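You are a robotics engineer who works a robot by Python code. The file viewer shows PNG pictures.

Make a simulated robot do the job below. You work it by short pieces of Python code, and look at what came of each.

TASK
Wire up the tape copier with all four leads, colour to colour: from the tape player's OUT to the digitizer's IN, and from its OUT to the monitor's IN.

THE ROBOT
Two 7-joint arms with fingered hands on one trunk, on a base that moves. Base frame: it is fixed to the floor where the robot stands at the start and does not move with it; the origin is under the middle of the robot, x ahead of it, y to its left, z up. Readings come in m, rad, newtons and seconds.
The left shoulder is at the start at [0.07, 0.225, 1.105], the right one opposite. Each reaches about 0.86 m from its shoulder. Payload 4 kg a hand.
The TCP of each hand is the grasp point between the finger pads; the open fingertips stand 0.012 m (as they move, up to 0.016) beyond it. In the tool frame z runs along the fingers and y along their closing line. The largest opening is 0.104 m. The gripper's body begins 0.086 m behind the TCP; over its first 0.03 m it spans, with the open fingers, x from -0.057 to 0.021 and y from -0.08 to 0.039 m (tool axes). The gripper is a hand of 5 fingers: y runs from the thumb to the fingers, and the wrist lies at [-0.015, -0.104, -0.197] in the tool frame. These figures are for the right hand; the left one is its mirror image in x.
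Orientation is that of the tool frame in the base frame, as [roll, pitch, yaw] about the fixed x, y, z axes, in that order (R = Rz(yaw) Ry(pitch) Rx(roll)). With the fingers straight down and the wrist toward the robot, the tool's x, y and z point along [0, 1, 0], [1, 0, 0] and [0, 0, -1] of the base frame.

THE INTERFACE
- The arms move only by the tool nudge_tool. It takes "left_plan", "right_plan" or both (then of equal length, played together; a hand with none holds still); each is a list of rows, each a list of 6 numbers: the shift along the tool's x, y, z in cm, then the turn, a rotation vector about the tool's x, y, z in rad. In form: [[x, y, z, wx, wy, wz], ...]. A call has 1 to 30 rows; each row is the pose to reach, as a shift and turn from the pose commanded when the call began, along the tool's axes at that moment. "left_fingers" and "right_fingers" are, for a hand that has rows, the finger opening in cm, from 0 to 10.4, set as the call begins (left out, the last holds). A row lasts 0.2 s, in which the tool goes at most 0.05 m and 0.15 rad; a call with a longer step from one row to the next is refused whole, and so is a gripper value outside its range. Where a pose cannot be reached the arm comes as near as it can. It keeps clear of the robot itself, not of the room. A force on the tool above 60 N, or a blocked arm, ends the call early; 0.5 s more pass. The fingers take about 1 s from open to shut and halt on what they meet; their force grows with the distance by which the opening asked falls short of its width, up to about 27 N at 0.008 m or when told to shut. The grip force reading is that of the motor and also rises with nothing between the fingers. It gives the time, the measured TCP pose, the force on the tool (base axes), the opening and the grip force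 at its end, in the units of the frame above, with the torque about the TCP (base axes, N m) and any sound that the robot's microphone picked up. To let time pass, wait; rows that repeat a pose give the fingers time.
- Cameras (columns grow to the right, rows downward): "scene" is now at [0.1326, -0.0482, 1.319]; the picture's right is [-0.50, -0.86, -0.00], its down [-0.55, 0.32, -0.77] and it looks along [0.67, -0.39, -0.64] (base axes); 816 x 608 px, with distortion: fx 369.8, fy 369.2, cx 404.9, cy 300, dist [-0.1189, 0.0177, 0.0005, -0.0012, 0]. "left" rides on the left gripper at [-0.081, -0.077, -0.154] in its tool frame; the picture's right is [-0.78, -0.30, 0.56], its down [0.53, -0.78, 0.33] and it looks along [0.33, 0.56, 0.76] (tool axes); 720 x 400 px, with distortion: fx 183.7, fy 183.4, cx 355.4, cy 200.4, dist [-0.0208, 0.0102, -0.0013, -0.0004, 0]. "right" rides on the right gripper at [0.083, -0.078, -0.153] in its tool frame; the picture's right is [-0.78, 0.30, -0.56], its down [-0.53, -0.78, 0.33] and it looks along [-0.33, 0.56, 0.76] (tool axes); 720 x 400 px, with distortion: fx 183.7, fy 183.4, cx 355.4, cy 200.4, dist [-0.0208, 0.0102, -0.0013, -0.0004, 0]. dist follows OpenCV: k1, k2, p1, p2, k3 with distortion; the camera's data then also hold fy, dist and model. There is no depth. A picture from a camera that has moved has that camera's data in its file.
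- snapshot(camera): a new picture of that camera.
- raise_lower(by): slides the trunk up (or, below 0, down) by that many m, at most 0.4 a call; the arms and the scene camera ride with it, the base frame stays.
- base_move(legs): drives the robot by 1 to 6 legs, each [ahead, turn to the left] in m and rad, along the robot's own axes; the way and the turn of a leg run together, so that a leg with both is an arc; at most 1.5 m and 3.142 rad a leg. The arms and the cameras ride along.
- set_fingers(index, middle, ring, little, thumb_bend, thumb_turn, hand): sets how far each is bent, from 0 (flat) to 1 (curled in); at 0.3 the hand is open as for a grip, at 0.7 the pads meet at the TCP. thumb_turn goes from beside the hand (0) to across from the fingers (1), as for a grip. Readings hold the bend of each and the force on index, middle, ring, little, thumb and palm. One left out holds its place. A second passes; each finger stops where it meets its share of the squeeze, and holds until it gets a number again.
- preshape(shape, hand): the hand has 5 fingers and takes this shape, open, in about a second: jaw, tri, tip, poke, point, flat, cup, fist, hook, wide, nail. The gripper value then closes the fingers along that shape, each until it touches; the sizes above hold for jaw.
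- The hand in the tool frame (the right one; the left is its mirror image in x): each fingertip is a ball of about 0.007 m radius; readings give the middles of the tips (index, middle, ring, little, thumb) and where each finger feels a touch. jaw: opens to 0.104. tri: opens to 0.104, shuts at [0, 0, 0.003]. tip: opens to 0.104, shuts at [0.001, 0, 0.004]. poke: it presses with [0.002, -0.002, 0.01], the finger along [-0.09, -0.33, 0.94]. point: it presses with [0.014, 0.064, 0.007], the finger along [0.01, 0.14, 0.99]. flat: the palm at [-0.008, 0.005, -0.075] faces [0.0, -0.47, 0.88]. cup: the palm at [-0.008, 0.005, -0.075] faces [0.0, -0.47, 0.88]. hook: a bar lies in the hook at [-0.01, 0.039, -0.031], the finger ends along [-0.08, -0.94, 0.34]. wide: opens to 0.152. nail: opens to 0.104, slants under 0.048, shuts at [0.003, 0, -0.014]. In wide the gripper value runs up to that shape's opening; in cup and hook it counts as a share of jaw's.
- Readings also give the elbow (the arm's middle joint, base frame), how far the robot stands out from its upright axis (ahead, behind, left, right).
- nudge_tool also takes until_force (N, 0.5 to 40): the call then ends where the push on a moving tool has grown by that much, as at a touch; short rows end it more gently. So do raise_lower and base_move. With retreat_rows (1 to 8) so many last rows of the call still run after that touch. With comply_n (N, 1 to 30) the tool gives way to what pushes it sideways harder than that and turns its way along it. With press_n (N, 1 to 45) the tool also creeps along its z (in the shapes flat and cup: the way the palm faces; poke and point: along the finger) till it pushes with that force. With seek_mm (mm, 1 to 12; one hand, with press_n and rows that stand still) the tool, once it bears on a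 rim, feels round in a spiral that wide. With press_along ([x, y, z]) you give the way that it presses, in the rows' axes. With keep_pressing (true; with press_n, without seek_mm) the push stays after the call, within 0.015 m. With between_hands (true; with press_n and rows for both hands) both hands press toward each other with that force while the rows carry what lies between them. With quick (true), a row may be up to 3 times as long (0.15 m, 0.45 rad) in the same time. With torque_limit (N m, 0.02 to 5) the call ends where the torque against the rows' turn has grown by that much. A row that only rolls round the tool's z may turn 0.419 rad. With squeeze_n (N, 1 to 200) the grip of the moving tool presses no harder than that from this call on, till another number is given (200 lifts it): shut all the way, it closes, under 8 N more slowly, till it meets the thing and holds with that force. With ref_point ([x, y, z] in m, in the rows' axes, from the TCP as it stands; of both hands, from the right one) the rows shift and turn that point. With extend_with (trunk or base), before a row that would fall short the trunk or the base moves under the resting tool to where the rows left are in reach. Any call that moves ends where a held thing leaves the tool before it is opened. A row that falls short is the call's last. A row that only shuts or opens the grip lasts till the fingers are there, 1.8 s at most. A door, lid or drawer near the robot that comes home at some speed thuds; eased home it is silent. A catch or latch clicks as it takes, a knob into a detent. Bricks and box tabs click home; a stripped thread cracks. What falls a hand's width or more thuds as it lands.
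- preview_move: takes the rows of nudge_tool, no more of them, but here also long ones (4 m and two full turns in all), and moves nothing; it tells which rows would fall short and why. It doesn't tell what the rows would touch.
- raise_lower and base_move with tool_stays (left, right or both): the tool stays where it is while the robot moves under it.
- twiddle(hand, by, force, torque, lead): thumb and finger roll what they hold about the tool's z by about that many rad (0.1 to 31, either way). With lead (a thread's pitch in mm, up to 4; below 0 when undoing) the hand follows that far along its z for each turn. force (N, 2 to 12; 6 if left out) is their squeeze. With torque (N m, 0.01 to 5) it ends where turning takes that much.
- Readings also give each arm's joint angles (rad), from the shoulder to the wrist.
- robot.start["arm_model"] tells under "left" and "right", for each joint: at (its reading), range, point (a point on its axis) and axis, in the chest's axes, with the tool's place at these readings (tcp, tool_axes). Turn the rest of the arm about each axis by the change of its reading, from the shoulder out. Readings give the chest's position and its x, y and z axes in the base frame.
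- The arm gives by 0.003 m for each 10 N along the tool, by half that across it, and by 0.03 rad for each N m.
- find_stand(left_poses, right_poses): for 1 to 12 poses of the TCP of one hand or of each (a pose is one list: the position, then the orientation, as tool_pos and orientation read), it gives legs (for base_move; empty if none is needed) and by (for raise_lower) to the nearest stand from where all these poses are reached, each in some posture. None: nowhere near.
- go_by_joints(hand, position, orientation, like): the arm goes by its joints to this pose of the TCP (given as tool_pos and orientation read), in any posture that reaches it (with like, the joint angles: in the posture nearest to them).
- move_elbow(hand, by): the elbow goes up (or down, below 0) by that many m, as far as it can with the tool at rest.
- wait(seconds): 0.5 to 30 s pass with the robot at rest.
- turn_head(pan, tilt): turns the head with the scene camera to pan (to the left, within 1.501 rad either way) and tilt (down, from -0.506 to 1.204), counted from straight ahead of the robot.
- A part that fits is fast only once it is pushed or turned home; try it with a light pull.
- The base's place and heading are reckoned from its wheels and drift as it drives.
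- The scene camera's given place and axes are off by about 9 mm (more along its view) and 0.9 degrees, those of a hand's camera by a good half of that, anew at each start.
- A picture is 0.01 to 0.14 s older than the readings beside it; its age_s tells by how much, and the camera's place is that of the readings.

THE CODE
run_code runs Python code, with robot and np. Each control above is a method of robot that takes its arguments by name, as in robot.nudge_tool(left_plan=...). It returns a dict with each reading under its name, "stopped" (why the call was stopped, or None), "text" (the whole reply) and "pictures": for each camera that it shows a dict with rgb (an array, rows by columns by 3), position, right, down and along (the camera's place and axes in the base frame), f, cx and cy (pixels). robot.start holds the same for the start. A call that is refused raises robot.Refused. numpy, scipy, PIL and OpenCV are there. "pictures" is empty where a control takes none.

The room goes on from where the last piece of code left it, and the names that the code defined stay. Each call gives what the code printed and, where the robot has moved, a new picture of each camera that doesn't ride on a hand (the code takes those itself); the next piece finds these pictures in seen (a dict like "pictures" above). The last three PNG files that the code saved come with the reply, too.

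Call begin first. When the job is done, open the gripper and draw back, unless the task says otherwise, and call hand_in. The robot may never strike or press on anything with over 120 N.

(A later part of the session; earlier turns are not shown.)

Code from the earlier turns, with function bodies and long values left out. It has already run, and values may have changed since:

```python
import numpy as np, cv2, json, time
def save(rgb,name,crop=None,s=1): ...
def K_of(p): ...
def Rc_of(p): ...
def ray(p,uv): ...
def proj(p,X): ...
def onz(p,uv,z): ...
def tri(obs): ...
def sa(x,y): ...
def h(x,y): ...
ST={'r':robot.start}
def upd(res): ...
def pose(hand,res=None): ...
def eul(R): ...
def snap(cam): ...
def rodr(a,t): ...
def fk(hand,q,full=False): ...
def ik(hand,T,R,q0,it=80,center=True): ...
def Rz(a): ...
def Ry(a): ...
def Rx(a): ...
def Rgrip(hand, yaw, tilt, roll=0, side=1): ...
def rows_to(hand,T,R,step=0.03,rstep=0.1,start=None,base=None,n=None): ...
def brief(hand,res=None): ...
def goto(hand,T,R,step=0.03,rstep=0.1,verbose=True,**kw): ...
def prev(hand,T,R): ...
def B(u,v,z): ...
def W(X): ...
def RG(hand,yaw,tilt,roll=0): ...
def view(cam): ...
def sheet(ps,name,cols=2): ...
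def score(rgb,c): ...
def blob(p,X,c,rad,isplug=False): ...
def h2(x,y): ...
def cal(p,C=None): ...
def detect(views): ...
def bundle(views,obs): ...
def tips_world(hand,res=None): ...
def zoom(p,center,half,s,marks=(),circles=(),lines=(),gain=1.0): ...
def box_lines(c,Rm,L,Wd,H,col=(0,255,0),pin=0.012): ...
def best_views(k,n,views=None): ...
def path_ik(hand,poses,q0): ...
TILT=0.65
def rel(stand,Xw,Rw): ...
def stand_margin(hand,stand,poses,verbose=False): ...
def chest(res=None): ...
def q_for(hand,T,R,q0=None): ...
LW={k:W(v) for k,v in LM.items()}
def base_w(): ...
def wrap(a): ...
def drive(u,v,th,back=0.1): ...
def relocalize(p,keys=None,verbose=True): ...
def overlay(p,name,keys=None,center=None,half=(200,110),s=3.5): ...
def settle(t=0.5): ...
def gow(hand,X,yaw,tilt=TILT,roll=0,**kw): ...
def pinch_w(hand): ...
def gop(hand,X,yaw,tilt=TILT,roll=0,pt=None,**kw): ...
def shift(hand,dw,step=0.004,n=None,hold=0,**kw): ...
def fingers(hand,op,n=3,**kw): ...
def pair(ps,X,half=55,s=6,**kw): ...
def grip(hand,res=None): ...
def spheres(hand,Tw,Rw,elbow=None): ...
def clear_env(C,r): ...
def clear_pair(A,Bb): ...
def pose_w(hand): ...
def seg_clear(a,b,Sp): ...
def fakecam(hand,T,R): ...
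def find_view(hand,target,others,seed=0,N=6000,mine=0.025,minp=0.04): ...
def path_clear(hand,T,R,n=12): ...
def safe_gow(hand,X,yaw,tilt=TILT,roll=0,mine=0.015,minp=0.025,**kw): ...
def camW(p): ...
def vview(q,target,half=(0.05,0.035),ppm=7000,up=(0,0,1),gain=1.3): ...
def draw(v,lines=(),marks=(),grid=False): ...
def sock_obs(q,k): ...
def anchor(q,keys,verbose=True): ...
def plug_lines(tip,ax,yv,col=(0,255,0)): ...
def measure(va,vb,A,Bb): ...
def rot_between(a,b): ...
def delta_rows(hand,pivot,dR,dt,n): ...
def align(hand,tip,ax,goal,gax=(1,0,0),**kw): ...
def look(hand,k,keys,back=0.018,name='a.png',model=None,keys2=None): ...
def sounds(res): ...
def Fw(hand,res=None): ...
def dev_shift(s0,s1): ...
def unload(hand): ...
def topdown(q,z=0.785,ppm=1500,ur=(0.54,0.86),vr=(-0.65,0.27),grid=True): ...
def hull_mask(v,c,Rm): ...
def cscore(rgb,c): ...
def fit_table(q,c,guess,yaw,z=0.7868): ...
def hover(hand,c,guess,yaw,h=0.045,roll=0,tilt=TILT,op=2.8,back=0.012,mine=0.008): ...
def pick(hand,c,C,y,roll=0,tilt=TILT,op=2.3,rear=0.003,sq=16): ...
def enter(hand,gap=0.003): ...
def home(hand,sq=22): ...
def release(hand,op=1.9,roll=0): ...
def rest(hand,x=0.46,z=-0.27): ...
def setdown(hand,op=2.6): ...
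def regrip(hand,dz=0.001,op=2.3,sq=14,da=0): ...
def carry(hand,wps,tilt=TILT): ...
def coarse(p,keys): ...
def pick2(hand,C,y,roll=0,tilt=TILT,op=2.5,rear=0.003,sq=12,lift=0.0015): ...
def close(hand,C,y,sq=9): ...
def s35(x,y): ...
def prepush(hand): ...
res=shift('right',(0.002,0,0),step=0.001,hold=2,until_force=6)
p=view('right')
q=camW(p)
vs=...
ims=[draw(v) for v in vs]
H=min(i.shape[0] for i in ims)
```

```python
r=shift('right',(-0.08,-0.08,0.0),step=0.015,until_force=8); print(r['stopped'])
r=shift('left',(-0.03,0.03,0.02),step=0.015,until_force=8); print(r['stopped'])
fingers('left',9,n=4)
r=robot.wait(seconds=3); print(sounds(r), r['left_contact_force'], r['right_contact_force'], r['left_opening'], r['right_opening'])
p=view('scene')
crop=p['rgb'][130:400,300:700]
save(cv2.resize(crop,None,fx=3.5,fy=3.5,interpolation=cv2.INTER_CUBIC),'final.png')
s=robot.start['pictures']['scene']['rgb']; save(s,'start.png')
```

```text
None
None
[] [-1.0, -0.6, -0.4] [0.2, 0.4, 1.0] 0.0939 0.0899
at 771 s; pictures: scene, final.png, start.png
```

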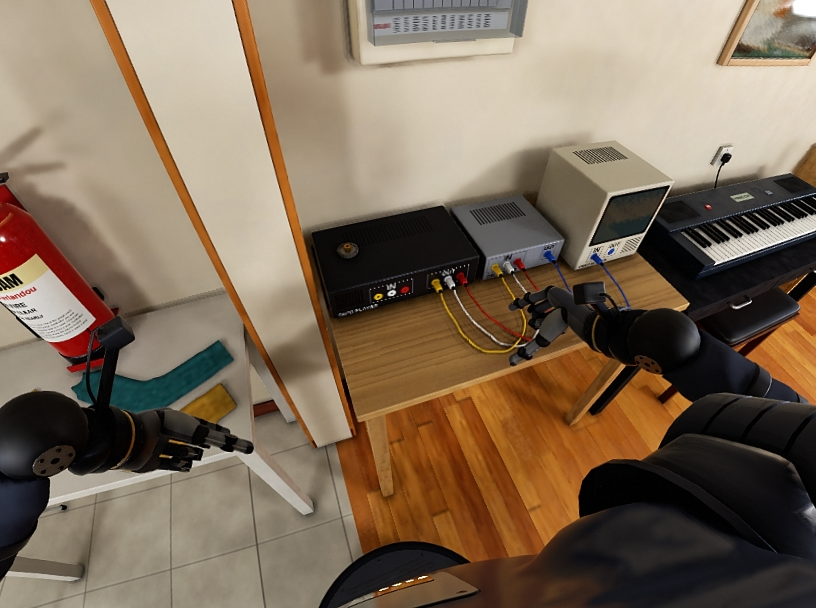

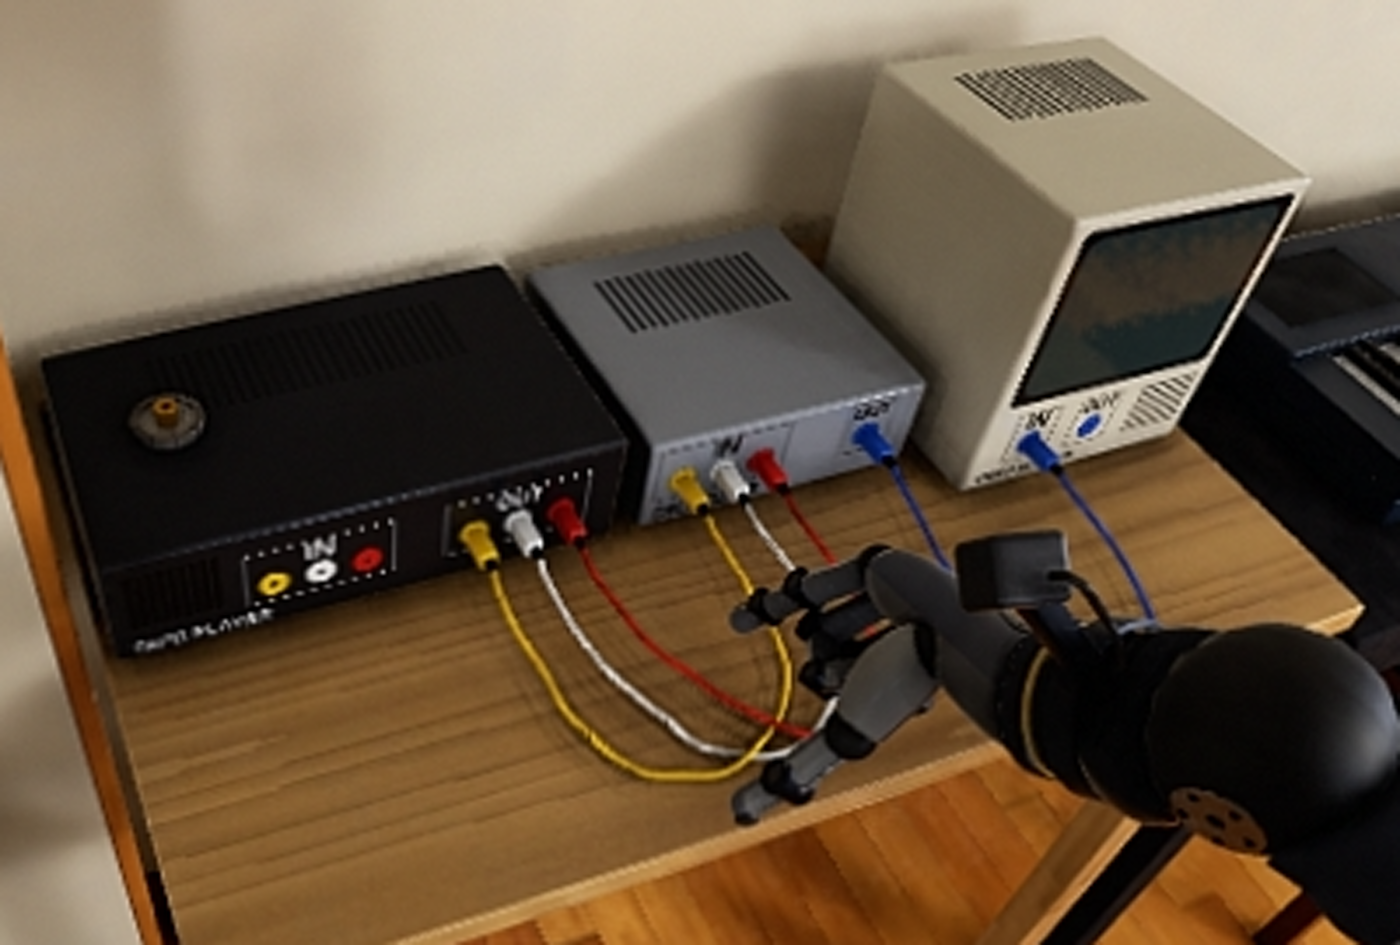

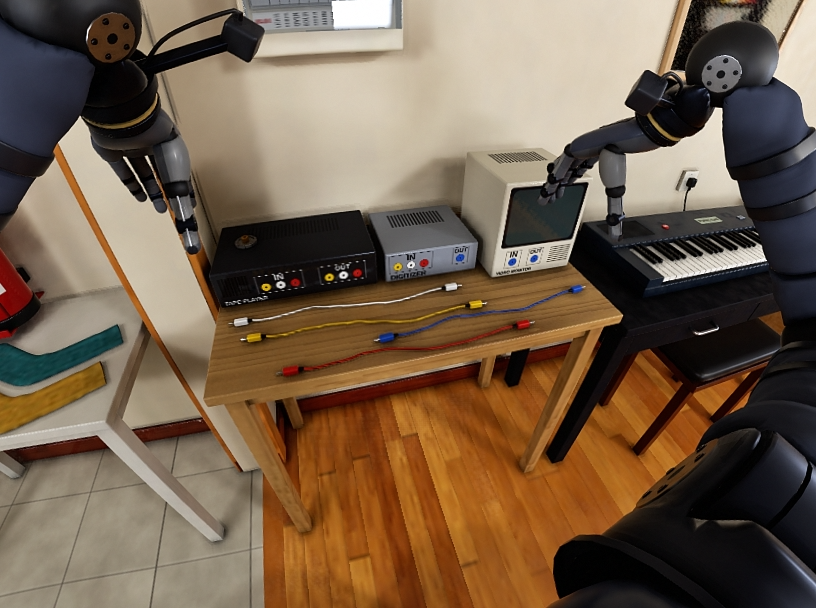

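Request:
hand_in()

```text
Handed in.
```

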